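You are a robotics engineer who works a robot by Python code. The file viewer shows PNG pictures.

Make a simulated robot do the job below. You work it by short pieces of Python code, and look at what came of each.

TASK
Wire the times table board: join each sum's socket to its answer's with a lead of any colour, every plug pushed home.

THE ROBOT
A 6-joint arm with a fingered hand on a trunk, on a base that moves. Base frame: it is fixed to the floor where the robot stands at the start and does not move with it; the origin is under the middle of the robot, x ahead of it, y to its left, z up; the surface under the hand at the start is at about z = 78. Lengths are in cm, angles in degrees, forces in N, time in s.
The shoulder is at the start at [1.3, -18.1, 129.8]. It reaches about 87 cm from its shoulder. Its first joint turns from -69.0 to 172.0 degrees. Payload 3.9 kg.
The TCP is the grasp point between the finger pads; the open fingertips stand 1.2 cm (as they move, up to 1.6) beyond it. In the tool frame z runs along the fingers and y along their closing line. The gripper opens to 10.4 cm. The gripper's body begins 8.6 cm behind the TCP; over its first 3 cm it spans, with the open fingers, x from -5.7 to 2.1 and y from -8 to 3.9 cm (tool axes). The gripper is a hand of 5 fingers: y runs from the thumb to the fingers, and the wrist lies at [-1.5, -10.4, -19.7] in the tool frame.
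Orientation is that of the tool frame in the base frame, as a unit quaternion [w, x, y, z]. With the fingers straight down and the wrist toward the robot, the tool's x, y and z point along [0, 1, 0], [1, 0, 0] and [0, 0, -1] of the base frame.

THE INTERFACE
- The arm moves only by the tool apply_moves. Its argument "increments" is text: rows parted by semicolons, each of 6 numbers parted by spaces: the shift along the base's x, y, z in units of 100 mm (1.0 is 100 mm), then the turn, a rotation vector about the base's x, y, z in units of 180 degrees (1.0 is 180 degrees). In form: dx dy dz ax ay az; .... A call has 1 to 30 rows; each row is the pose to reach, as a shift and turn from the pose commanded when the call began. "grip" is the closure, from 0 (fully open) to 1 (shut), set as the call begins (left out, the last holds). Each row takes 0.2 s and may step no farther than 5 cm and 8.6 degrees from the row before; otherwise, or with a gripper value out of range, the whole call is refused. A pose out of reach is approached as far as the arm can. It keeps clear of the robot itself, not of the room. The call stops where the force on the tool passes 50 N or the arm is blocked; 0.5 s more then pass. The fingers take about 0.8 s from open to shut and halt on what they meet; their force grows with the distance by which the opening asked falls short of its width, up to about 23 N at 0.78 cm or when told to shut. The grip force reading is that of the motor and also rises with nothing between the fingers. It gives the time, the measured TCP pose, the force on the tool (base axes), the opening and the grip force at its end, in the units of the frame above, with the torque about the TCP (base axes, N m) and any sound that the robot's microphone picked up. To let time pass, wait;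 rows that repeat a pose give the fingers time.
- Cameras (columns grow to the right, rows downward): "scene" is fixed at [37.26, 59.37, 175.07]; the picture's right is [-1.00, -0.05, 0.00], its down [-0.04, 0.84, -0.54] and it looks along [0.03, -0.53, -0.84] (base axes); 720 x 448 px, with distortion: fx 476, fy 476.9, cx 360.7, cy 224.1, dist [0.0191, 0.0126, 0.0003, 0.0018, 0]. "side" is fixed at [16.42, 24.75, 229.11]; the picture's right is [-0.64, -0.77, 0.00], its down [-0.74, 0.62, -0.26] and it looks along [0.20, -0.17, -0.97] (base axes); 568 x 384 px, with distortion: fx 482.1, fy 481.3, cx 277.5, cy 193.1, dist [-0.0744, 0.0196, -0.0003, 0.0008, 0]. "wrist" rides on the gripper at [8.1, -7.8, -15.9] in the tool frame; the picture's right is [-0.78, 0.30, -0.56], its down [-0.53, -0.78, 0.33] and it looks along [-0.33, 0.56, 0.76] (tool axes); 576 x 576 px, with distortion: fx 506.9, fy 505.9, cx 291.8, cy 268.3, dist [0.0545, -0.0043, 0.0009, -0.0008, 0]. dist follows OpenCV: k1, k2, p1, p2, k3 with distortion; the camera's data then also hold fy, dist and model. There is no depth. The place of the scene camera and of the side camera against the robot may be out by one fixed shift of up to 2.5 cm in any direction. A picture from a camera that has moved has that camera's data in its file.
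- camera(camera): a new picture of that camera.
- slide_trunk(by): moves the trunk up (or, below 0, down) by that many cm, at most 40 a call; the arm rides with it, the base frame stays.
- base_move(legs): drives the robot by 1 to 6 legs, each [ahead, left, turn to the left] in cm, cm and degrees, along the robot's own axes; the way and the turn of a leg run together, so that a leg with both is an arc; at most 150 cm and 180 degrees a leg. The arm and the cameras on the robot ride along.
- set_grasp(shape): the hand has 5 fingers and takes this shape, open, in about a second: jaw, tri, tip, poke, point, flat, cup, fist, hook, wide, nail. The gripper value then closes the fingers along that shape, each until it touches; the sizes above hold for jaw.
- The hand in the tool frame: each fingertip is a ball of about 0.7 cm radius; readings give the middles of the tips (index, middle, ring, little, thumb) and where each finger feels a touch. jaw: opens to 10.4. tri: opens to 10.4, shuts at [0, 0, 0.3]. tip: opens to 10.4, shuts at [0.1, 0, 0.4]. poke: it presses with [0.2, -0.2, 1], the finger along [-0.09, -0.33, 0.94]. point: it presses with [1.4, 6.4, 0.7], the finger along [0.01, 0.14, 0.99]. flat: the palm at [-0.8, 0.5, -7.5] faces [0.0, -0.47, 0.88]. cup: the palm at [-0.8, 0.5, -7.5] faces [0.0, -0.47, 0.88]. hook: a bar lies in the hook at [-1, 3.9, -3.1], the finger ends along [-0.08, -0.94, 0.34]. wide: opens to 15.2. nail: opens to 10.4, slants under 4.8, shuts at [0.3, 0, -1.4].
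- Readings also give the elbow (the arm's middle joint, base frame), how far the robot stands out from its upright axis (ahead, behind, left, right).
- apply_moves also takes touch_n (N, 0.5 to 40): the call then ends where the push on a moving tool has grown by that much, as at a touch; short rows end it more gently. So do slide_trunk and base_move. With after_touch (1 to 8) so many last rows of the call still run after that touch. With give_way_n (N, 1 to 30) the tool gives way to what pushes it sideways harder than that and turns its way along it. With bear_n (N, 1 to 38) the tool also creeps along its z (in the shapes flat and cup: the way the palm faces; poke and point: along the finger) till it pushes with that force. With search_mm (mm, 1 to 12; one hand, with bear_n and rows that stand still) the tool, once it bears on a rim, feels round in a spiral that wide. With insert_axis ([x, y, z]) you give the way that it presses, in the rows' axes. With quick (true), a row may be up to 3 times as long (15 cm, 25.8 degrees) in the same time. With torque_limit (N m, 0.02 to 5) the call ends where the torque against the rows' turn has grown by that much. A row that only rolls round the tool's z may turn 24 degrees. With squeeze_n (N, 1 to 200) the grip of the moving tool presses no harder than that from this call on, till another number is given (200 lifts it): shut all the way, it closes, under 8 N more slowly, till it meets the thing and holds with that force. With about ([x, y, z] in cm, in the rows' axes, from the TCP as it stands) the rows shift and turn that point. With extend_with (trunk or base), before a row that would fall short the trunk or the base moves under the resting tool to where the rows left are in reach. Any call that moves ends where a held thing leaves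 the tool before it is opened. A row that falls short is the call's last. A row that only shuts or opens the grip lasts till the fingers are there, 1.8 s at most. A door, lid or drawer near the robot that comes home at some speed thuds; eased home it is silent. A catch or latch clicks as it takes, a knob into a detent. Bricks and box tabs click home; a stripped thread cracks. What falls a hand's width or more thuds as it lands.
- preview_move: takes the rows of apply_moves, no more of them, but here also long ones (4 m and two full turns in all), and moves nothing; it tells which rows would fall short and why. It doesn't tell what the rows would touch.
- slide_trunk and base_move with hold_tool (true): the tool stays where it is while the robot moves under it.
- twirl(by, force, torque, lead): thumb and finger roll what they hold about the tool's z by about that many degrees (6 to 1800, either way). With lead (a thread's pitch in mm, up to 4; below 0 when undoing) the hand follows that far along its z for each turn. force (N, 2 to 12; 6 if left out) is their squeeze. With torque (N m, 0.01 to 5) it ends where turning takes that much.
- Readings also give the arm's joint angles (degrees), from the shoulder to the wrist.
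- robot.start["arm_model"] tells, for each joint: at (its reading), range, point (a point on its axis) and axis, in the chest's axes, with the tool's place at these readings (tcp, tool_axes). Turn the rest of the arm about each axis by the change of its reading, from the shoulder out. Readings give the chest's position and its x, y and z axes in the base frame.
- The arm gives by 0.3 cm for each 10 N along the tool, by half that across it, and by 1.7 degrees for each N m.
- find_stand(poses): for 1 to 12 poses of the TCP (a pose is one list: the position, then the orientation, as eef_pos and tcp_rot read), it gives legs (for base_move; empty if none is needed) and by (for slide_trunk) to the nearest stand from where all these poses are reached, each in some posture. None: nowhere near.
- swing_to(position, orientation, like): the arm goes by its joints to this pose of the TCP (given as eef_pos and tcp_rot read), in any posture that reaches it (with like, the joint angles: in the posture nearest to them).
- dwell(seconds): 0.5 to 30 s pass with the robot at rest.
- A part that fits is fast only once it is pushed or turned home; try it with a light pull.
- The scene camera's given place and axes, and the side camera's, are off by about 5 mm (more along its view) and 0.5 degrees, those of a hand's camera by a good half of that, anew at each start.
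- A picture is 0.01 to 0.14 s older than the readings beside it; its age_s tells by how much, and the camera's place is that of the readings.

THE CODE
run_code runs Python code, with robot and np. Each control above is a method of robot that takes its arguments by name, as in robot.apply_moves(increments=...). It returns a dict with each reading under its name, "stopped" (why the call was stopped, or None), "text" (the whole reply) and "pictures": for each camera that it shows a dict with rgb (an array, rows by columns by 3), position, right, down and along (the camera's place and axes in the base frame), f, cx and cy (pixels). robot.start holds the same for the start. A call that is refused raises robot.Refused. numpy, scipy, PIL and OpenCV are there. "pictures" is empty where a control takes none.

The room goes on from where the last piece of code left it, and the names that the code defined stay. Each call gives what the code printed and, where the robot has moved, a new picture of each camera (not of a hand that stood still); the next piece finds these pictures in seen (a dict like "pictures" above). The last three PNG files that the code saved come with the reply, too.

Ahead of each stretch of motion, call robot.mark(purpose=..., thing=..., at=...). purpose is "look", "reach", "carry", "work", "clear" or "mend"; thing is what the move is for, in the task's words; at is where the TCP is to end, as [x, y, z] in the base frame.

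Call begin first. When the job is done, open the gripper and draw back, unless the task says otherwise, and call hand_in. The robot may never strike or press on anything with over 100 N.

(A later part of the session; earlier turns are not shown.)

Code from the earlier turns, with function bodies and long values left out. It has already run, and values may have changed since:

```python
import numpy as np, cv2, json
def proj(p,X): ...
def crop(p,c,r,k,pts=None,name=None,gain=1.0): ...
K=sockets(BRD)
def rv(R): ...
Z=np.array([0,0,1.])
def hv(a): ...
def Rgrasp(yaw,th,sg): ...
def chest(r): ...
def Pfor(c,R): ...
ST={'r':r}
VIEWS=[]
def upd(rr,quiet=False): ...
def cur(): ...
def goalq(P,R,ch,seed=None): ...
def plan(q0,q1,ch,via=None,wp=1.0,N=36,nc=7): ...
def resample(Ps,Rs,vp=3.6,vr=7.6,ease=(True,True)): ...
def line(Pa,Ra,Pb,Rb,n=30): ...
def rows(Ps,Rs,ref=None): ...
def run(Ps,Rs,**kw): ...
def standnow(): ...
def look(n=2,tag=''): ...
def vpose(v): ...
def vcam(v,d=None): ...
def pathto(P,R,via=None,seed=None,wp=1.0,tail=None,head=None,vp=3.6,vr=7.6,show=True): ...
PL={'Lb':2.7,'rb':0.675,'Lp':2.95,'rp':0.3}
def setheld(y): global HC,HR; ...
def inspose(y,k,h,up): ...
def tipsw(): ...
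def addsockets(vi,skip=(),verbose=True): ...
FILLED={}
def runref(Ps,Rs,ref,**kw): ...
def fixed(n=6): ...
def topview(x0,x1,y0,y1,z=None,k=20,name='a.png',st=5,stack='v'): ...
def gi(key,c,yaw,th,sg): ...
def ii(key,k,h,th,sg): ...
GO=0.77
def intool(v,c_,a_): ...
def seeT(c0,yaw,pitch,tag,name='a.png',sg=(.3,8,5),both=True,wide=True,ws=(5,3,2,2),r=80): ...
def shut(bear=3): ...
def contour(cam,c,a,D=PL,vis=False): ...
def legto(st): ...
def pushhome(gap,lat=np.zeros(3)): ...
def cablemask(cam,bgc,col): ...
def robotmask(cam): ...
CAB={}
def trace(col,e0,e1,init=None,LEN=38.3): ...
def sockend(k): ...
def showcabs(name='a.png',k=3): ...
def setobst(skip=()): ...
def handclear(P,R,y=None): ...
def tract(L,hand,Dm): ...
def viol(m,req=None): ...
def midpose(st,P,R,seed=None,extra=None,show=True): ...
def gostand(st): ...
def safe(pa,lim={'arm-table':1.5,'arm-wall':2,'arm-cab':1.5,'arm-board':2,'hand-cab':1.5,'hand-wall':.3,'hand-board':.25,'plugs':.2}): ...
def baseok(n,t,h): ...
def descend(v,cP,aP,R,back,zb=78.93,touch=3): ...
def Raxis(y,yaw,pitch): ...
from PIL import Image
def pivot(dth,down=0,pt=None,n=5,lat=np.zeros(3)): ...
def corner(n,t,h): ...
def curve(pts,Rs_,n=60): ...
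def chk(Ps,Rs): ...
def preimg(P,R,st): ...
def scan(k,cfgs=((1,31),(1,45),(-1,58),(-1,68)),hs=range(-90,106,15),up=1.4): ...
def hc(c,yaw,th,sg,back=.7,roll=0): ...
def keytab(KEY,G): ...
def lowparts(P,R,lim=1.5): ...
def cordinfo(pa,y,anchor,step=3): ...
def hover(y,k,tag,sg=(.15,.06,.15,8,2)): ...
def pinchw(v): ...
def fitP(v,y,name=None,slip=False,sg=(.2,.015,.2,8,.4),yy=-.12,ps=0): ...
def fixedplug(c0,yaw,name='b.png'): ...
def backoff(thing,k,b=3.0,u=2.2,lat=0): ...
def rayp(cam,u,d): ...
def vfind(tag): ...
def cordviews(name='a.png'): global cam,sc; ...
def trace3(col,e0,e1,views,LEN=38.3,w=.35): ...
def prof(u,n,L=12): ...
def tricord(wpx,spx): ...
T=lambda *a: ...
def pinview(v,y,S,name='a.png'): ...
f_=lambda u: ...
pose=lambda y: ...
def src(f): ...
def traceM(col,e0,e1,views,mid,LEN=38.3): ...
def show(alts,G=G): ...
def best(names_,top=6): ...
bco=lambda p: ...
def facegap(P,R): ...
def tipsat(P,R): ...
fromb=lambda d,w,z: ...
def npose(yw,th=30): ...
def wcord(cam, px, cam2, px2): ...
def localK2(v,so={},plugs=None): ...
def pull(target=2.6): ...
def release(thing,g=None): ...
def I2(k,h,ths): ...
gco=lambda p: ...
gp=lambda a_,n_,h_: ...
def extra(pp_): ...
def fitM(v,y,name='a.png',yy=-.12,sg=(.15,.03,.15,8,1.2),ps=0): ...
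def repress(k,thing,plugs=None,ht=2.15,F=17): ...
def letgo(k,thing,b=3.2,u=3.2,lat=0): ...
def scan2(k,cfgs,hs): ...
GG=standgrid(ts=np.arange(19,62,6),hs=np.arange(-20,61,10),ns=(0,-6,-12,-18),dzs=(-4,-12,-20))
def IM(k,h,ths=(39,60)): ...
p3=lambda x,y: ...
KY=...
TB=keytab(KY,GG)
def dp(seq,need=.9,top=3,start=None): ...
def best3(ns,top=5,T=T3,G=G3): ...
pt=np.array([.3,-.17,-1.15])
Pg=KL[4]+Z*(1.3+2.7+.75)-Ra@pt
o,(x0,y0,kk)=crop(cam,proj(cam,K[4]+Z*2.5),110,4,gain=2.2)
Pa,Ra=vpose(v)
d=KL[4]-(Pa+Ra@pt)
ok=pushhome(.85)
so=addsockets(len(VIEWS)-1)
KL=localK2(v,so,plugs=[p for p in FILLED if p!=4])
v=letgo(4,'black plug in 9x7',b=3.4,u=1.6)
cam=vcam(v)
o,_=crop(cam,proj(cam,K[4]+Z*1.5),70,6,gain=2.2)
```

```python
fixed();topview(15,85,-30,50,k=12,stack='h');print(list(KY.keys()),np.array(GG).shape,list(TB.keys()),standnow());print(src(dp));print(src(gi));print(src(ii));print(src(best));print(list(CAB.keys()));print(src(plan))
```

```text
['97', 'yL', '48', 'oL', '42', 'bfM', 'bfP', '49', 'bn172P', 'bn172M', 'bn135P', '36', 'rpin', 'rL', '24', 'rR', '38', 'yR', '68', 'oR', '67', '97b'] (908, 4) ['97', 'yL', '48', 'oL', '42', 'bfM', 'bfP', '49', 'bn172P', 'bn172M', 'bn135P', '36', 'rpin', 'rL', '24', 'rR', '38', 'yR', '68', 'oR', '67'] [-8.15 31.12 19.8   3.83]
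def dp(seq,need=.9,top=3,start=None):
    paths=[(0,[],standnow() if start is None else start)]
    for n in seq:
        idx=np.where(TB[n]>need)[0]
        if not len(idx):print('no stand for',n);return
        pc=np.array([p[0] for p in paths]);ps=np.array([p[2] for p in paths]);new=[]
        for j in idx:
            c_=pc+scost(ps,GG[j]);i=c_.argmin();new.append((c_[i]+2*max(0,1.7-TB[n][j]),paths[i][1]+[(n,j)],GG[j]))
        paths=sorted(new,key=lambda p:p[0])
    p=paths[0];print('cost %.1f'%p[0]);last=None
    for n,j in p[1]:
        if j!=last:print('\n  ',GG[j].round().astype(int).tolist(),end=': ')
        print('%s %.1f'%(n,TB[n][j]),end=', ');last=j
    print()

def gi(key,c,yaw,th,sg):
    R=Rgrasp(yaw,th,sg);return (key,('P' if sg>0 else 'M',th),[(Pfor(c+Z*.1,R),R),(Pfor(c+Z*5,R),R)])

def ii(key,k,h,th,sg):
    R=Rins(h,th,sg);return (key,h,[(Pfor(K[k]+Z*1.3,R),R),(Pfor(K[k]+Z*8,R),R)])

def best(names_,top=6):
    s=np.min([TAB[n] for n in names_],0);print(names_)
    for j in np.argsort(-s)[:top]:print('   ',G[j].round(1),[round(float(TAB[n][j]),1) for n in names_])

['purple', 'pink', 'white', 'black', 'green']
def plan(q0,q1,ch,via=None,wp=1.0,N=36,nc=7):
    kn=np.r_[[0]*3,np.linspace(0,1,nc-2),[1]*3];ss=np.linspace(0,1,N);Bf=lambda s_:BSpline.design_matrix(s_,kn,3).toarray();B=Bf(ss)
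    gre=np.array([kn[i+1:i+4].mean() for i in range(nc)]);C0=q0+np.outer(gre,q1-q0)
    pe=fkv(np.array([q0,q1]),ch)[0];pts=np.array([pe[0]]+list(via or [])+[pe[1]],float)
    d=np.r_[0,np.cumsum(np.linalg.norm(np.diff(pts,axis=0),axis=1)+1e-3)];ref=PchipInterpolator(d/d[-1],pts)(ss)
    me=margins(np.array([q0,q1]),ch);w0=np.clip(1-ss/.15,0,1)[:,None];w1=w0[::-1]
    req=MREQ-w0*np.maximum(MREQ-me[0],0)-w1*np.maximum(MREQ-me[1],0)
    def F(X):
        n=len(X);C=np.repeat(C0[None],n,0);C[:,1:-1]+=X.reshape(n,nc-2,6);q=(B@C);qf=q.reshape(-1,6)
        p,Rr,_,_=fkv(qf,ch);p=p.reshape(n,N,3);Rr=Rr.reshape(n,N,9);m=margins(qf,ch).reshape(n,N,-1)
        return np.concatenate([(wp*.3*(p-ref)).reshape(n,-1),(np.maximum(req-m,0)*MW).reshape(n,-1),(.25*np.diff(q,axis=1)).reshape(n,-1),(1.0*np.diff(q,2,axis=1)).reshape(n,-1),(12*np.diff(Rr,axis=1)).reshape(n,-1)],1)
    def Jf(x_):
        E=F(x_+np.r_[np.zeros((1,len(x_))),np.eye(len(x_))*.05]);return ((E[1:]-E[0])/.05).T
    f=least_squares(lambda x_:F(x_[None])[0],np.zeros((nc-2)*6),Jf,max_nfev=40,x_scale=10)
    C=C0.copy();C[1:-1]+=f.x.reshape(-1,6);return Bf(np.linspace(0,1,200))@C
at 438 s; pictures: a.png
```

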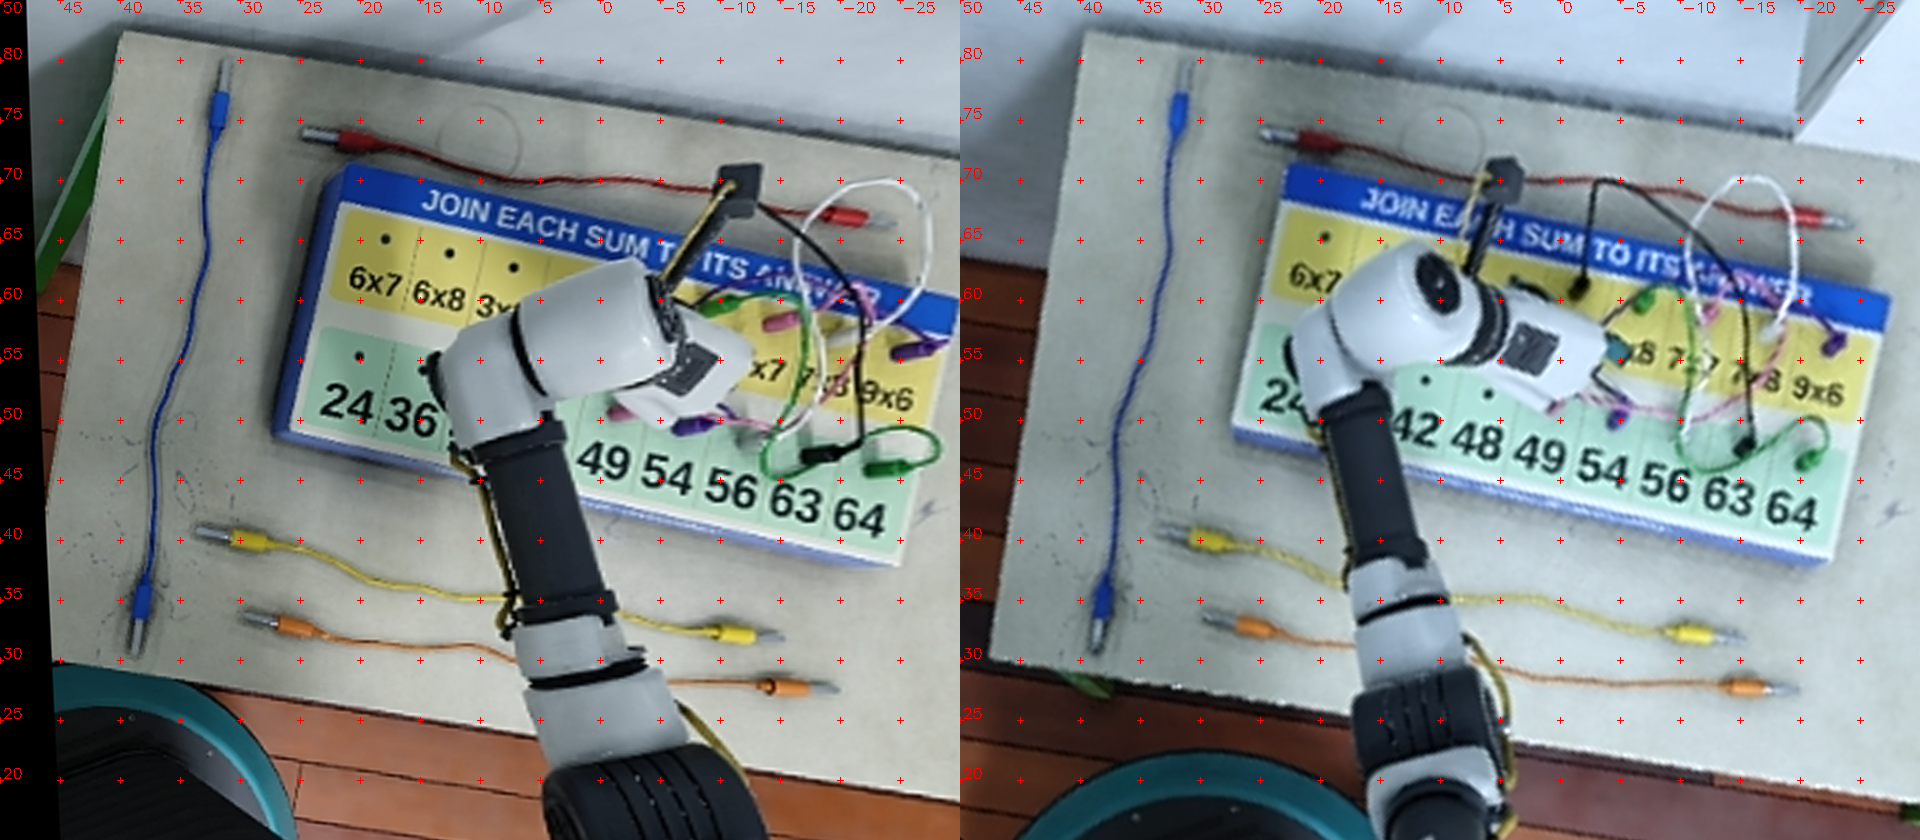

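```python
print(fixedplug([40,29.4,78.8],79));print(fixedplug([32.8,25.4,78.8],76))
e0=sockend(16);e1=sockend(4)
trace('black',e0,e1);trace('white',sockend(7) if np.linalg.norm(CAB['white'][0]-K[7])<5 else sockend(15),sockend(15) if np.linalg.norm(CAB['white'][0]-K[7])<5 else sockend(7))
showcabs('a.png');setobst()
s=np.min([TB[n] for n in('yL','48','oL','42')],0)
for j in np.argsort(-s)[:12]:print(GG[j].round(1),[round(float(TB[n][j]),1) for n in('yL','48','oL','42','bfM','49','bn135P','36')])
for n in('yL','48','oL','42','bfM','49','bn135P','36','rpin','rL','24','rR','38','yR','68','oR','67'):print(n,[a[0] for a in KY[n]])
```

```text
scene [40.03 29.41 78.78] 79.0 (80, 0.26, 66.6)
side [40.   29.39 78.78] 78.1 (69, 0.29, 55.7)
[(array([40.03, 29.41, 78.78]), np.float64(79.03372289908506)), (array([40.  , 29.39, 78.78]), np.float64(78.10476584589966))]
scene [32.78 25.56 78.78] 77.1 (81, 0.25, 65.5)
side [32.74 25.47 78.78] 75.1 (75, 0.24, 60.0)
[(array([32.78, 25.56, 78.78]), np.float64(77.07454886205566)), (array([32.74, 25.47, 78.78]), np.float64(75.0531314399747))]
black cost 55 top [ 59.6 -10.1  90.7]
white cost 62 top [ 55.3 -14.4  91.6]
[-18.  55.   0.  -4.] [1.9, 2.4, 2.3, 2.8, -9.0, -9.0, 2.1, 2.8]
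[-18.  61. -10. -12.] [1.8, 3.1, 2.6, 3.0, -9.0, -9.0, 1.5, 3.0]
[-18.  61. -10. -20.] [2.4, 3.1, 1.8, 3.1, -9.0, -9.0, 0.3, 3.0]
[-12.  61. -10.  -4.] [1.8, 2.7, 2.3, 3.0, -9.0, -9.0, 2.1, 2.5]
[ -6.   61.  -10.    3.7] [1.7, 2.3, 2.3, 2.8, -9.0, -9.0, 1.8, 2.5]
[-18.  61.   0.  -4.] [3.1, 1.8, 1.7, 2.3, -9.0, -9.0, 2.1, 2.7]
[-12.   55.    0.    3.7] [1.5, 2.0, 2.3, 2.2, -9.0, -9.0, 2.1, 2.0]
[-18.  49.  10.  -4.] [2.3, 1.5, 1.5, 1.7, -9.0, -9.0, 2.0, 2.0]
[-18.   49.   10.    3.7] [1.6, 1.5, 2.4, 1.4, -9.0, -9.0, 2.1, 1.3]
[-12.   61.    0.    3.7] [2.8, 1.4, 1.8, 1.9, -9.0, -9.0, 2.1, 2.2]
[-12.  55.   0.  -4.] [2.2, 1.8, 1.3, 2.3, -9.0, -9.0, 2.1, 2.6]
[-18.   31.   40.    3.7] [1.8, 1.3, 1.6, 1.6, -9.0, -9.0, 2.0, 2.0]
yL [('P', 30)]
48 [('48', -28), ('48', -40)]
oL [('P', 30)]
42 [('42', -28), ('42', -40)]
bfM [('M', 42)]
49 [('4x9', -27), ('4x9', -40)]
bn135P [('P', 30)]
36 [('36', -28), ('36', -40)]
rpin [('P', 8)]
rL [('P', 30)]
24 [('24', -28), ('24', -40)]
rR [('M', 42)]
38 [('3x8', -27), ('3x8', -40)]
yR [('M', 42)]
68 [('6x8', -27), ('6x8', -40)]
oR [('M', 42)]
67 [('6x7', -27), ('6x7', -40)]
at 438 s; pictures: a.png
```

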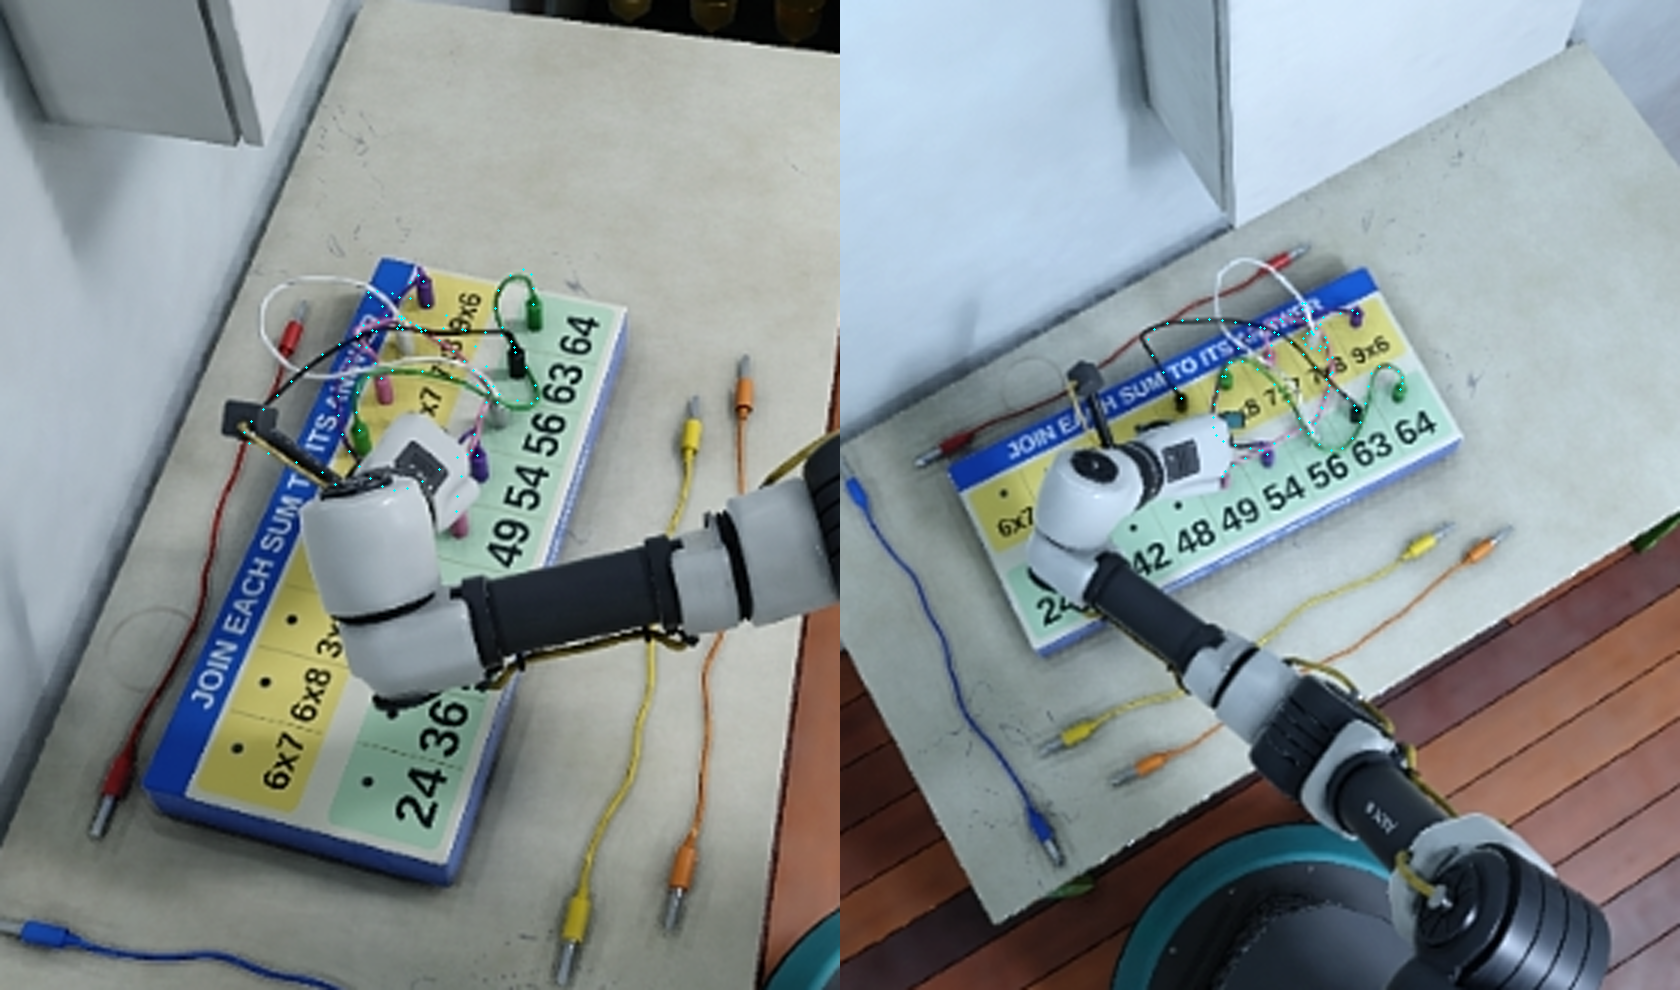

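```python
sc=lambda L:[(170+x/3-.33,50+y/3-.33) for x,y in L];sd=lambda L:[(140+(x-840)/3-.33,30+y/3-.33) for x,y in L]
traceM('black',sockend(16),sockend(4),[(ST['scene'],sc([(510,332),(470,332),(420,327),(380,330),(340,350),(300,375),(275,398)])),(ST['side'],sd([(1335,380),(1310,350),(1275,327),(1230,322),(1180,322),(1148,330),(1147,345),(1165,370)]))],[[53,-13,92],[61,-8,93],[66,-1,90]])
traceM('white',sockend(7),sockend(15),[(ST['scene'],sc([(385,305),(360,285),(315,279),(275,290),(263,315),(275,345),(305,370),(350,372),(400,365),(440,360),(470,370),(490,390)])),(ST['side'],sd([(1298,295),(1275,270),(1248,258),(1225,270),(1217,300),(1225,330),(1255,360),(1285,395),(1305,420)]))],[[62,-16,92],[65,-11,92],[56,-8,90]])
showcabs('a.png');setobst();print(CAB['black'][::4].round(1).tolist());print(CAB['white'][::4].round(1).tolist())
G3=np.array([[n,t,h,3.8] for n in(-9,-12,-15,-18) for t in(46,49,52,55,58) for h in(-5,0,5,10,15)]);G3=G3[[baseok(*g[:3]) for g in G3]]
T3=keytab({n:KY[n] for n in('yL','48','oL','42')},G3);s=np.min(list(T3.values()),0)
for j in np.argsort(-s)[:12]:print(G3[j].round(1),[round(float(T3[n][j]),1) for n in T3])
```

```text
cost 7.070634338120465
cost 5.117600541382975
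[[46.6, -13.8, 85.8], [47.3, -13.4, 88.6], [50.4, -13.4, 89.0], [54.4, -13.6, 88.6], [57.5, -12.7, 89.1], [60.2, -10.5, 89.2], [62.9, -8.1, 88.7], [65.2, -5.4, 88.3], [66.4, -2.3, 88.7], [64.3, -0.8, 89.6], [60.8, -0.6, 88.9], [59.3, -0.6, 85.8]]
[[55.9, -15.9, 85.8], [57.1, -16.0, 88.9], [59.4, -16.1, 90.9], [62.5, -15.7, 91.7], [65.4, -13.9, 91.7], [65.1, -10.8, 90.6], [62.4, -8.5, 89.7], [59.0, -8.0, 89.9], [55.4, -8.1, 90.9], [51.7, -8.0, 91.5], [48.8, -8.2, 89.6], [47.7, -8.7, 85.8]]
[-12.   58.    0.    3.8] [2.2, 1.7, 2.1, 2.1]
[-9.  58.   0.   3.8] [2.4, 1.7, 1.7, 1.9]
[-9.  55.   0.   3.8] [1.6, 1.7, 2.0, 1.9]
[-15.   55.    5.    3.8] [2.2, 1.6, 2.1, 1.8]
[-9.  58.  -5.   3.8] [1.6, 2.2, 2.3, 2.5]
[-12.   55.    0.    3.8] [1.5, 2.0, 2.3, 2.2]
[-15.   52.    5.    3.8] [1.5, 1.7, 2.4, 1.8]
[-12.   58.   -5.    3.8] [1.4, 1.8, 2.7, 2.3]
[-15.   55.    0.    3.8] [1.4, 1.4, 2.7, 2.1]
[-12.   58.    5.    3.8] [2.7, 1.4, 1.4, 1.4]
[-12.   52.    5.    3.8] [1.5, 1.4, 2.0, 1.5]
[-18.   49.   10.    3.8] [1.6, 1.5, 2.4, 1.4]
at 438 s; pictures: a.png
```

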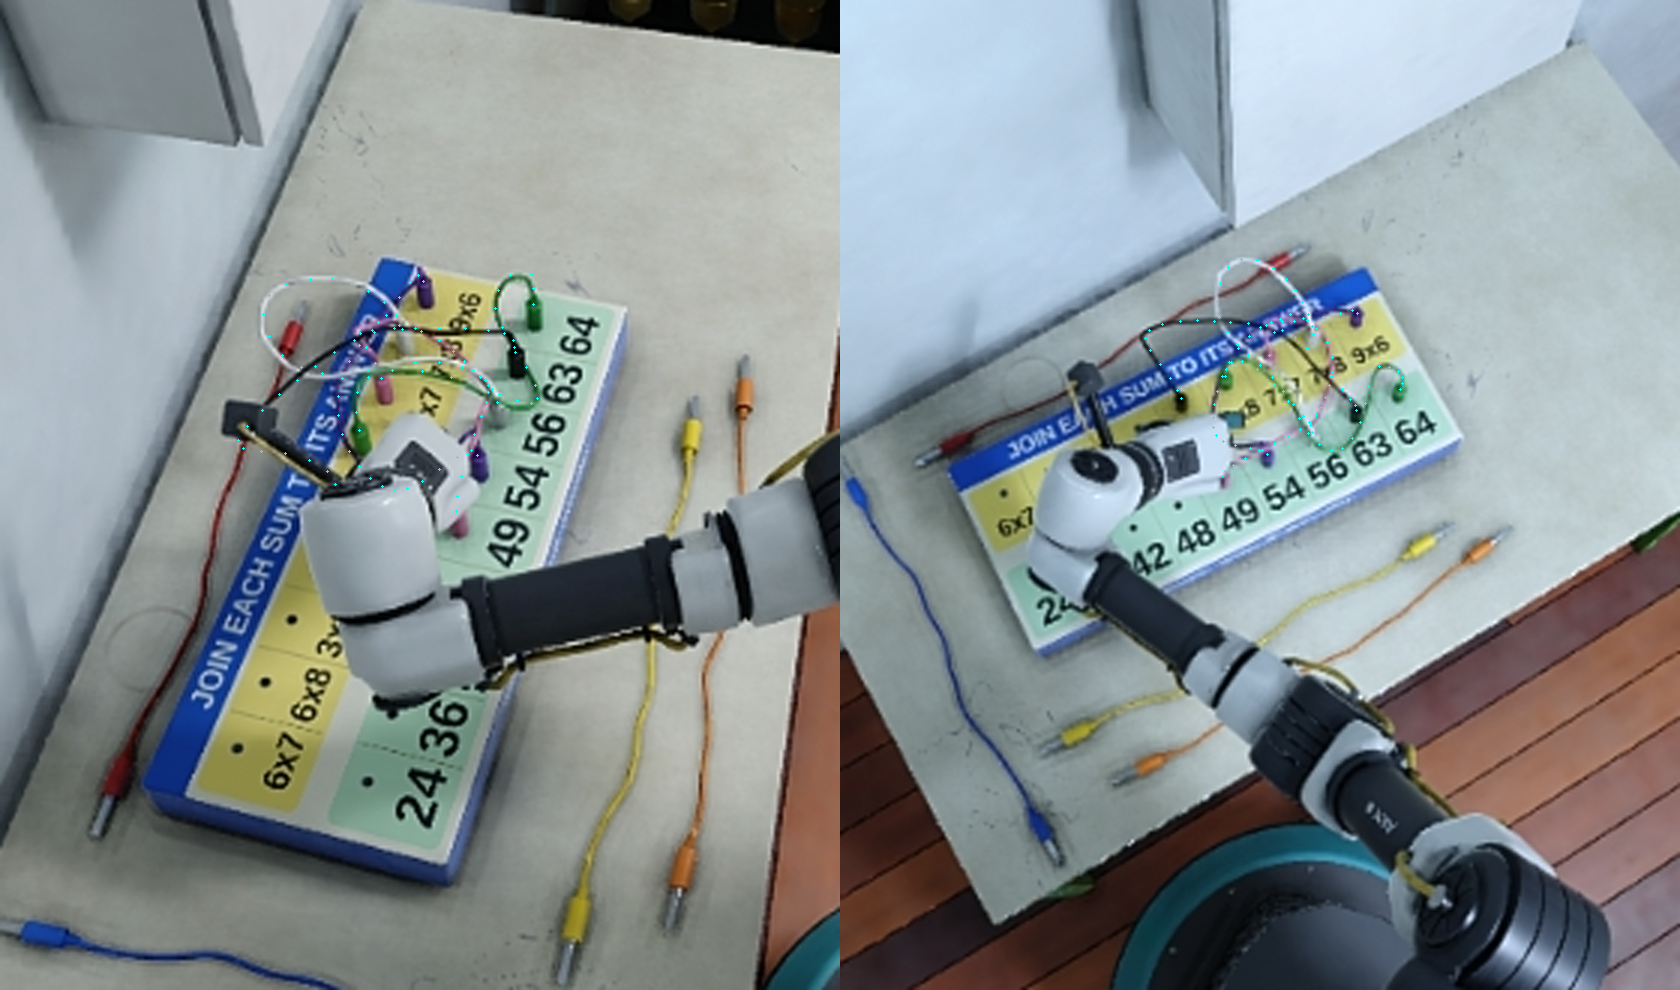

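```python
st=(-11,56.5,0,3.83);cY=np.array([40.02,29.4,78.78]);yawY=78.6
Rg=Rgrasp(yawY,30,1);Pg=Pfor(cY-hv(yawY)*.62+Z*3.15,Rg)
print(hc(cY,yawY,30,1),lowparts(Pfor(np.r_[cY[:2],78.93]-hv(yawY)*.62,Rg),Rg))
mp,q1=midpose(st,Pg,Rg);print(mp,legto(st))
if mp is not None:
    pa=pathto(mp[0],mp[1],seed=mp[2],head=Z*2.5);print(safe(pa))
```

```text
[ 0.13 35.38  2.4  20.06 21.14] [([41.9, 28.3], 0.13, 0.7), ([38.0, 29.1], 0.15, 0.7), ([43.3, 27.8], 0.31, 0.8), ([41.1, 24.8], 0.37, 0.9), ([39.9, 23.3], 0.49, 0.8), ([35.8, 29.1], 0.69, 0.8), ([39.2, 25.3], 0.85, 0.8), ([42.6, 26.4], 0.92, 0.9), ([38.7, 23.8], 0.95, 0.7), ([40.0, 27.0], 0.97, 0.8)]
mid  [  8.  26.  99.  13. -91.  83.] q1 [ -8.  24.  96.  44. -45.  15.] cost 20.3
ride: arm-table 21.1, arm-wall 26.8, arm-cab 17.5, arm-board 20.9, hand-table 12.7, hand-wall 21.4, hand-cab 17.7, hand-board 7.7, self 6.1, plugs 7.0, joint 24.2, -j6 90.8, elbow 99.4, det 25.3 | base ok True max n -8.2 [[52.6, 10.4, 91.1], [47.5, 13.9, 91.1], [43.0, 18.3, 91.1]] [43.  18.3 91.1]
(array([52.64, 10.44, 91.12]), array([[ 0.83,  0.55,  0.01],
       [ 0.5 , -0.76,  0.43],
       [ 0.24, -0.35, -0.9 ]]), array([  8.28,  26.37,  99.42,  13.17, -90.8 ,  83.36])) [5.42, 25.09, -19.8]
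q0 [ 25.  14.  62. -31. -96. 141.] q1 [  8.  26.  99.  13. -91.  83.]
arm-table 18.3, arm-wall 21.1, arm-cab 17.5, arm-board 13.3, hand-table 11.7, hand-wall 15.9, hand-cab 16.7, hand-board 6.7, self 3.0, plugs 3.2, joint 18.4, -j6 90.8, elbow 62.0, det 25.3
[[56.5, 0.6, 89.2], [56.1, 1.8, 89.3], [55.6, 3.0, 89.6], [55.1, 4.3, 89.8], [54.7, 5.5, 90.1], [54.2, 6.8, 90.3], [53.7, 8.0, 90.6], [53.2, 9.2, 90.8]]
13 rows; preview: every row is in reach
True
at 438 s; pictures: scene, wrist, side
```

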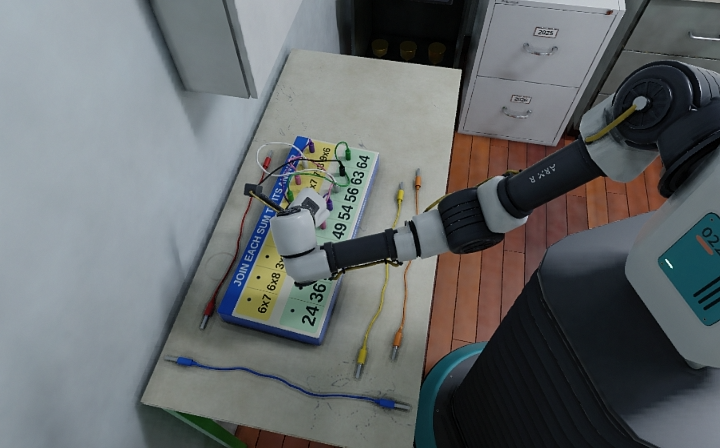

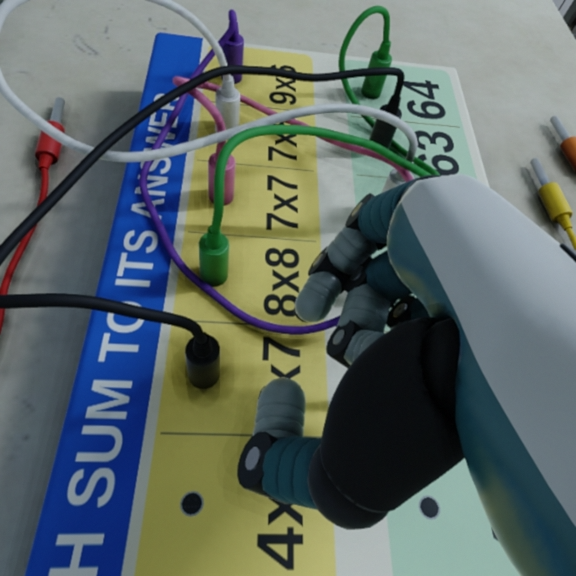

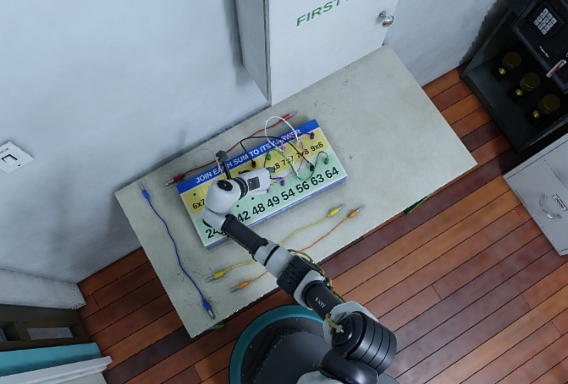

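```python
robot.mark(purpose='reach',thing='left plug of the yellow lead',at=Pg.round(1).tolist())
rr=run(*pa)
if not rr['stopped']:
    rr=gostand(st)
    if not rr['stopped']:
        pa=pathto(Pg,Rg,seed=q1,tail=Z*2);print(safe(pa))
```

```text
t 440.7 stop None P [52.59, 10.38, 91.19] F [-0.1, 0.0, 0.4] T [-0.04, 0.01, 0.02] w 2.57 0.0 q [  9.  26. 100.  12. -92.  83.]
    joints allow a turn about the tool's z of : [40.0, -170.0]
    stops so far : 1
t 443.1 stop None P [43.16, 18.56, 91.25] F [0.0, -0.1, -0.4] T [0.01, 0.0, 0.01] w 2.57 0.0 q [  9.  25. 100.  12. -92.  83.]
    stops so far : 1
stand [-11.06  56.18   0.2    3.73]
q0 [  9.  26.  99.  13. -91.  83.] q1 [ -9.  25. 100.  43. -46.  19.]
arm-table 13.6, arm-wall 38.1, arm-cab 32.3, arm-board 16.1, hand-table 5.1, hand-wall 31.7, hand-cab 30.5, hand-board 3.4, self 5.7, plugs 13.1, joint 23.7, -j6 46.3, elbow 99.3, det 21.4
[[43.2, 18.6, 91.3], [42.9, 19.9, 90.1], [42.5, 21.2, 89.0], [42.1, 22.6, 87.9], [41.7, 23.9, 86.9], [41.3, 25.3, 85.8], [40.9, 26.7, 84.7], [40.5, 28.0, 83.6]]
12 rows; preview: every row is in reach
True
at 443 s; pictures: scene, wrist, side
```

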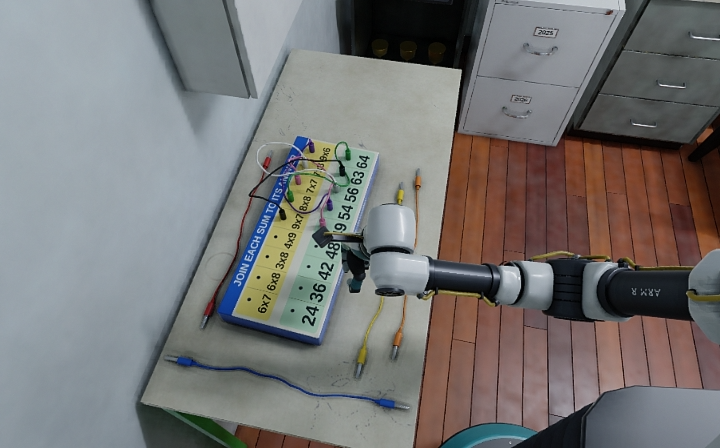

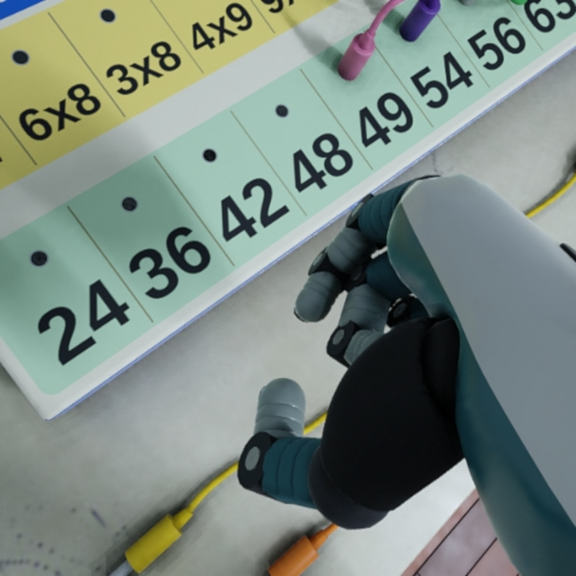

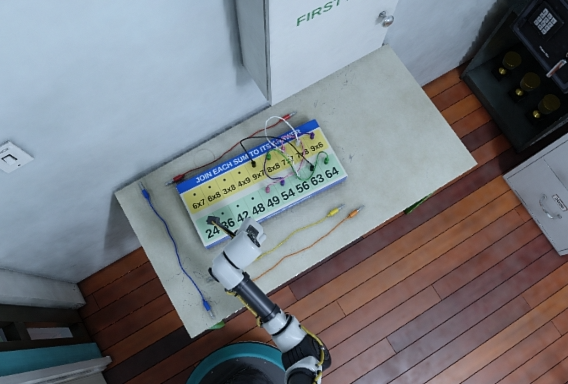

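```python
v=look(2,'left sockets');so=addsockets(len(VIEWS)-1);KL=localK2(v,so);print((KL-K)[[1,2,9,10,11,12]].round(2).tolist())
rr=run(*pa)
c2,a2,yT=seeT(cY,yawY,0,'yellow L pre')
```

```text
socket px off {1: [-1.2, -1.9], 2: [-1.1, -1.7], 9: [-1.6, -2.1], 10: [-1.5, -1.9], 11: [-1.3, -1.6], 12: [-1.2, -1.5]}
49 [-1.  -0.9] (51, 0.27, 40.9); 
corr [ 0.09 -0.02 -0.02  0.01 -0.07 -0.07] res [[-0.0, -0.1], [-0.0, -0.0], [0.1, 0.1], [0.1, 0.2], [0.0, 0.1], [0.0, 0.2], [-0.1, -0.3]]
[[0.12, -0.04, 0.0], [0.11, -0.03, -0.0], [0.12, -0.03, -0.01], [0.12, -0.02, -0.01], [0.11, -0.02, -0.01], [0.11, -0.02, -0.02]]
t 446.6 stop None P [40.13, 29.12, 80.5] F [0.8, 0.7, -0.1] T [0.01, -0.01, -0.03] w 2.57 0.0 q [ -8.  23.  97.  43. -45.  16.]
    joints allow a turn about the tool's z of : [140.0, -100.0]
    stops so far : 1
yellow L pre plug [39.93 29.29 78.81] yaw 77.7 pitch 1.5 (63, 0.36, 45.0) in tool [-0.59  0.    1.41 31.77  0.52]
at 447 s; pictures: scene, wrist, side, a.png
```

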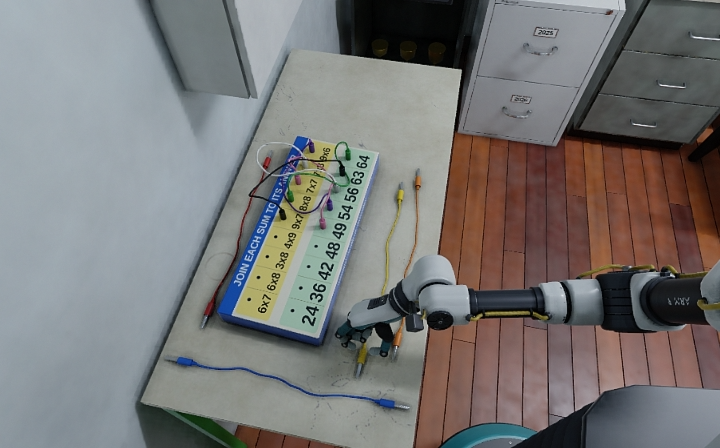

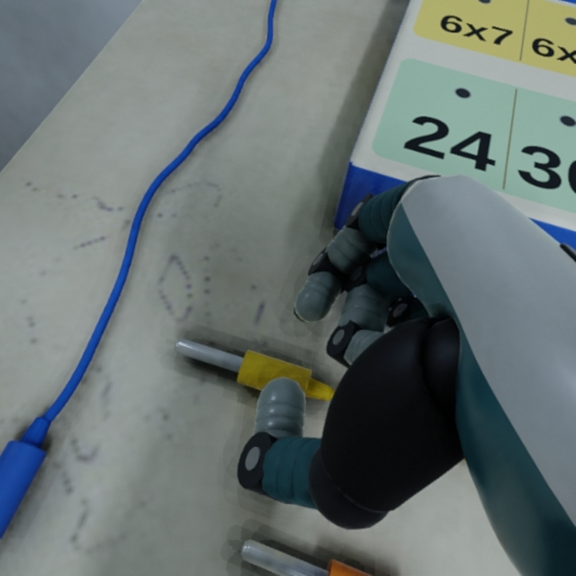

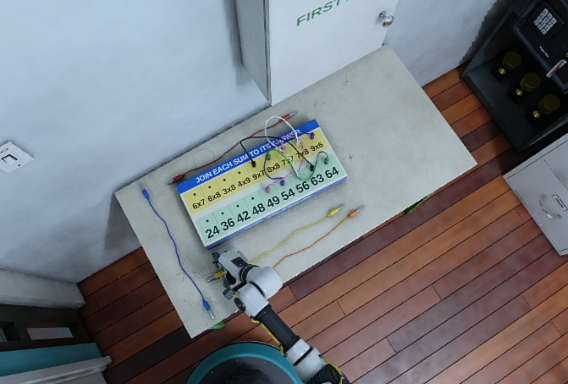

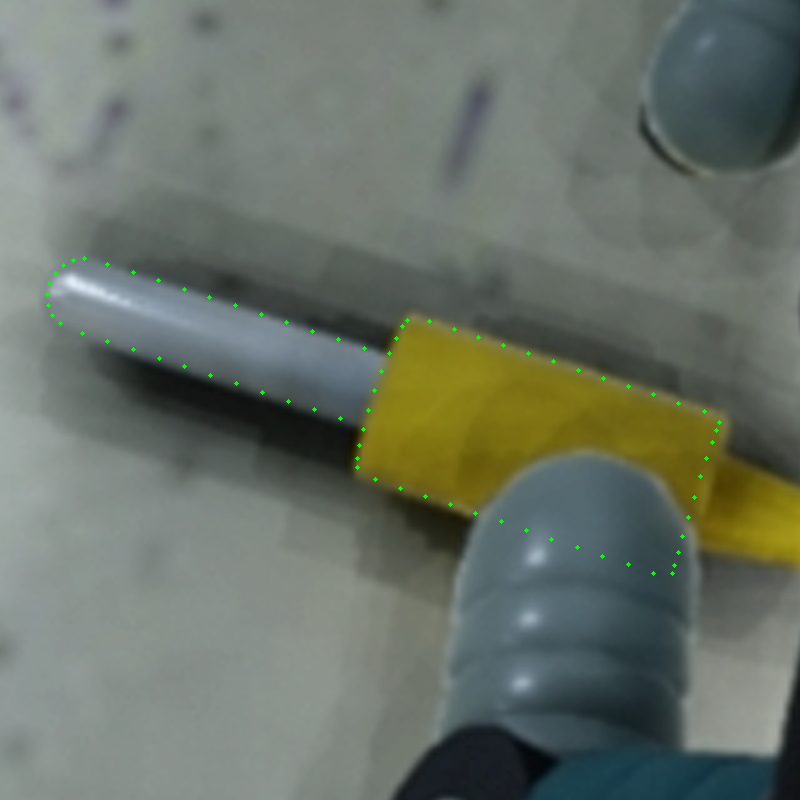

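```python
v=VIEWS[-1];R=Rgrasp(yT[2],30,1)
rr=descend(v,c2,a2,R,.62)
if not rr['stopped'] or abs(tipsw()[0][2]-78.9)<.25:
    shut();v=look(2,'yellow L held');y0=intool(v,c2,a2);t_=ST['r']['touch'];ym=(t_[0][1]+t_[4][1])/2;print(y0,ym)
    y=fitP(v,y0,'a.png',yy=ym,ps=0);setheld(y)
```

```text
clear [ 0.13 35.48  2.48 20.15 21.22]
t 448.7 stop None P [40.28, 29.33, 77.72] F [-0.6, -0.3, 0.4] T [-0.02, 0.01, 0.01] w 2.57 0.2 q [ -7.  21.  91.  44. -42.  11.]
    joints allow a turn about the tool's z of : [160.0, -80.0]
    stops so far : 1
target [40.01 29.19 77.6 ] tips [[42.13, 28.41, 79.08], [38.18, 29.19, 79.1]]
t 451.4 stop None P [40.26, 29.29, 77.68] F [-2.1, 1.1, 3.4] T [0.01, 0.02, 0.01] w 0.55 5.2 q [ -7.  21.  91.  43. -42.  12.]
    mean force : [-1.77, -0.03, 3.33]
    touch : [[0.43, 0.31, -0.91], None, None, None, [0.26, -0.94, -1.15]]
    joints allow a turn about the tool's z of : [160.0, -80.0]
    stops so far : 1
[0.38, 0.77, -1.28] [0.36, -1.56, -1.37] [[40.95264589041233, 28.824469903316768, 78.97584852493532], [38.66123937054834, 29.249972862251912, 79.05202852665644]]
[ 0.51 -0.13 -1.01 31.58  0.06] -0.31499999999999995
in hand [ 0.63 -0.32 -0.9  29.2   0.02] (65, 0.5, 41.1) tip [ 4.43 -0.32  1.22]
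at 451 s; pictures: scene, wrist, side, a.png
```

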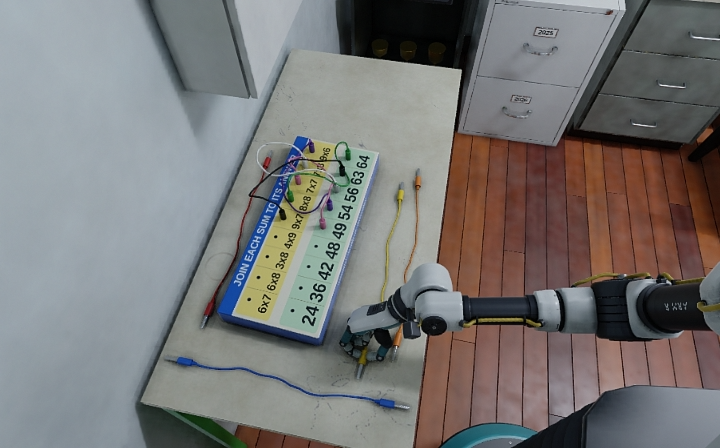

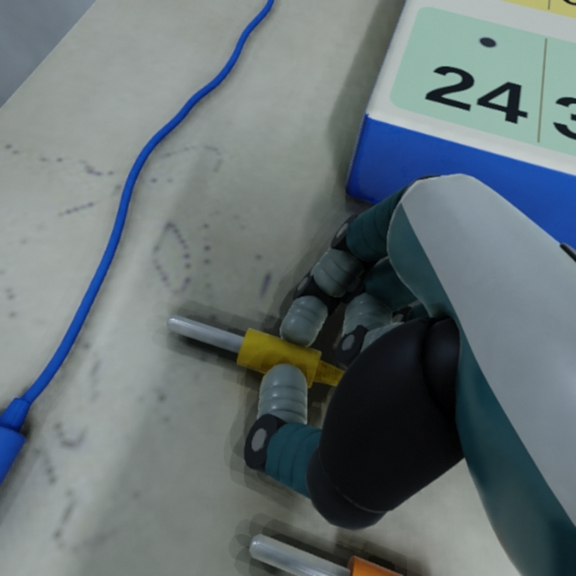

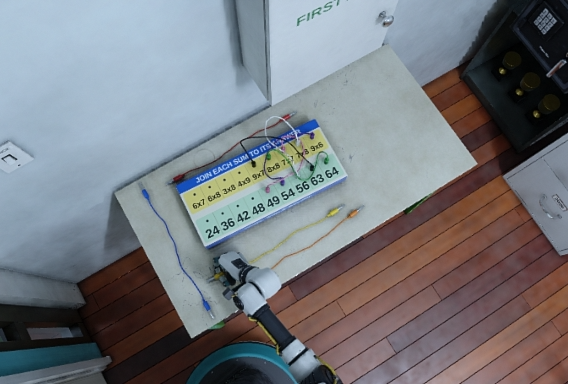

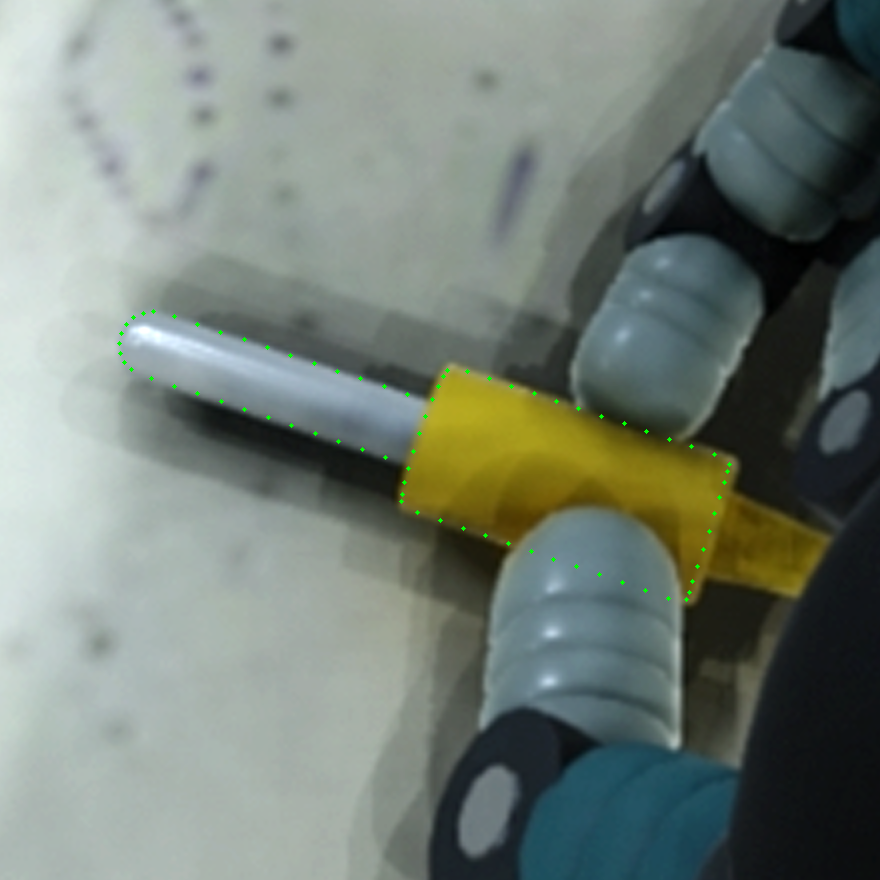

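```python
scan2(12,[(1,29,1.8),(1,29,4.5)],range(-50,-15,5))
yh=y.copy();yh[1]=-.11
Ph,Rh=inspose(yh,12,-32,1.0)
pa=pathto(Ph,Rh,head=Z*3,tail=Z*2.5,via=[[42,22,90]]);print(safe(pa));cordinfo(pa,yh,np.array([33,-8,79.]))
```

```text
48 P 29 -50:1.2 -45:1.2 -40:1.2 -35:1.2 -30:0.8 -25:0.5 -20:0.1
48 P 29 -50:3.0 -45:2.7 -40:2.4 -35:2.1 -30:1.8 -25:1.5 -20:1.3
q0 [ -8.  23.  96.  42. -45.  17.] q1 [   5.   43.   79.   80.  -25. -112.]
arm-table 11.7, arm-wall 36.9, arm-cab 26.9, arm-board 14.2, hand-table 3.0, hand-wall 25.0, hand-cab 23.5, hand-board 2.4, self 5.0, plugs 4.2, joint 38.6, -j6 25.3, elbow 78.7, det 12.1
[[40.3, 29.3, 80.7], [40.8, 27.0, 84.5], [41.5, 24.8, 87.7], [42.3, 22.3, 89.4], [43.5, 19.4, 90.1], [45.1, 16.3, 90.4], [47.2, 13.0, 90.6], [49.7, 9.4, 90.8]]
19 rows; preview: every row is in reach
True
[40.3 29.3 78.9] exit [-0.21 -0.98 -0.01] d 38 anchor in tool [-0.87  0.02 -0.5 ] [ 1.5 35.2  2.2 20.  21. ]
[40.8 26.9 84.6] exit [-0.02 -0.99  0.13] d 36 anchor in tool [-0.94 -0.24 -0.24] [ 6.9 34.7  4.5 19.1 19.3]
[41.9 23.7 88.7] exit [ 0.18 -0.9   0.39] d 34 anchor in tool [-0.81 -0.59  0.05] [10.7 34.2  7.8 18.9 19. ]
[43.5 19.3 90.1] exit [ 0.28 -0.7   0.66] d 31 anchor in tool [-0.46 -0.86  0.23] [12.1 33.5  8.3 17.2 17.1]
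[46.7 13.9 90.5] exit [ 0.22 -0.43  0.88] d 28 anchor in tool [ 0.02 -0.97  0.23] [12.4 30.8  7.4 12.  11.9]
[51.   7.7 90.9] exit [ 0.05 -0.1   0.99] d 27 anchor in tool [ 0.47 -0.88  0.02] [12.7 26.4  7.7  6.1  5.2]
[52.2  6.1 88.6] exit [-0. -0.  1.] d 26 anchor in tool [ 0.49 -0.86 -0.12] [ 9.5 25.   5.4  3.1  2.5]
at 451 s; pictures: scene, wrist, side
```

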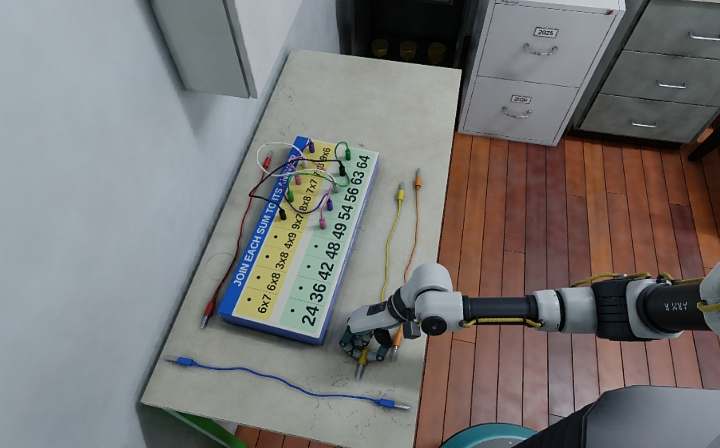

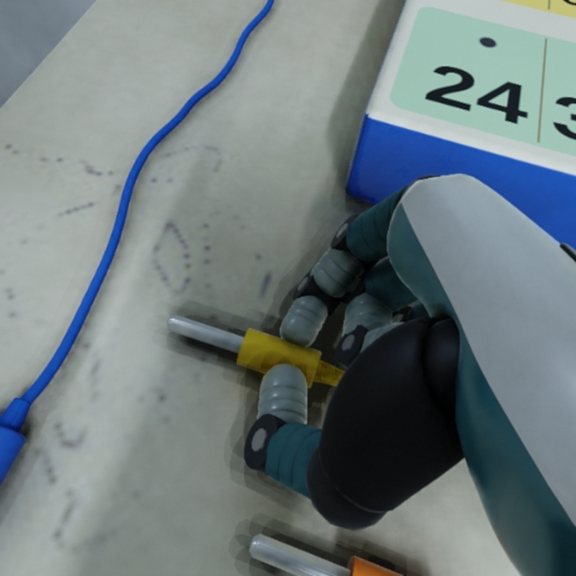

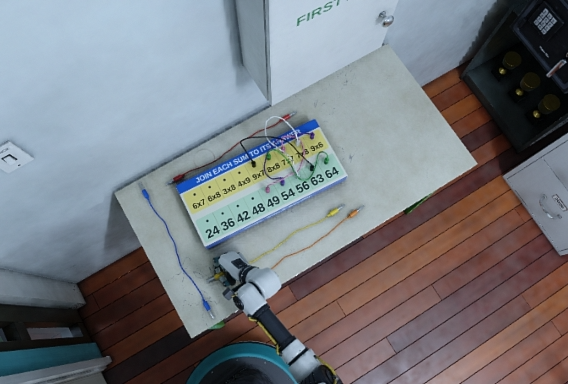

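```python
Ph,Rh=inspose(yh,12,-35,1.0)
pa=pathto(Ph,Rh,head=Z*3,tail=Z*2.5,via=[[42,22,90]]);ok=safe(pa)
Pf,Rf=inspose(yh,12,-35,-3.6);print(goalq(Pf,Rf,chest(ST['r']),ST['qs'][-1]).round(),handclear(Pf,Rf))
if ok:
    robot.mark(purpose='carry',thing='yellow plug to the 48 socket',at=Ph.round(1).tolist())
    rr=run(*pa)
    v=look(3,'hover 48');t_=ST['r']['touch'];print(t_)
    y=fitP(v,y,'b.png',slip=True,yy=-.11,ps=-.7);so=addsockets(len(VIEWS)-1);KL=localK2(v,so);pinview(v,y,KL[12])
```

```text
q0 [ -8.  23.  96.  42. -45.  17.] q1 [   4.   41.   80.   70.  -23. -104.]
arm-table 11.7, arm-wall 37.0, arm-cab 27.3, arm-board 14.3, hand-table 3.0, hand-wall 24.8, hand-cab 23.5, hand-board 2.4, self 5.0, plugs 4.2, joint 37.9, -j6 23.1, elbow 80.2, det 12.0
[[40.3, 29.3, 80.7], [40.8, 27.0, 84.5], [41.5, 24.8, 87.7], [42.3, 22.3, 89.4], [43.4, 19.4, 90.1], [45.1, 16.3, 90.4], [47.2, 13.0, 90.6], [49.7, 9.4, 90.8]]
19 rows; preview: every row is in reach
[  11.   36.   63.   93.  -24. -134.] [ 4.91 24.83  0.76  1.42  2.95]
t 456.5 stop None P [51.96, 5.92, 88.54] F [-0.5, 1.0, 0.6] T [-0.03, 0.0, 0.03] w 0.67 3.0 q [   5.   39.   77.   75.  -22. -110.]
    touch : [[0.25, 0.21, -1.03], None, None, None, [0.22, -0.98, -1.1]]
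    joints allow a turn about the tool's z of : [10.0, -130.0]
    stops so far : 1
[[0.25, 0.21, -1.03], None, None, None, [0.22, -0.98, -1.1]]
in hand [ 0.46 -0.12 -0.35 20.93 -0.87] (63, 0.38, 44.5) tip [ 4.52 -0.19  1.2 ]
socket px off {0: [-0.4, 1.6], 1: [-0.7, 2.2], 2: [-0.7, 2.0], 10: [-0.4, 2.2], 11: [-0.8, 2.8], 12: [-1.0, 3.9]}
49 [-1.9  5.6] (37, 0.26, 31.2); 8x8 [-1.2  5. ] (36, 0.31, 26.5); 9x7 [-0.4  3.4] (41, 0.25, 38.0); 
corr [-0.14 -0.1   0.05 -0.03  0.02 -0.08] res [[0.1, 0.1], [0.3, -0.2], [0.1, 0.4], [-0.2, -0.1], [-0.1, -0.0], [-0.3, -0.0], [0.4, -0.1], [0.1, -0.3], [-0.4, 0.2]]
tip-S [-0.21 -0.01  1.  ] [-0.13  0.08 -0.99]
at 457 s; pictures: scene, wrist, side, b.png, a.png
```

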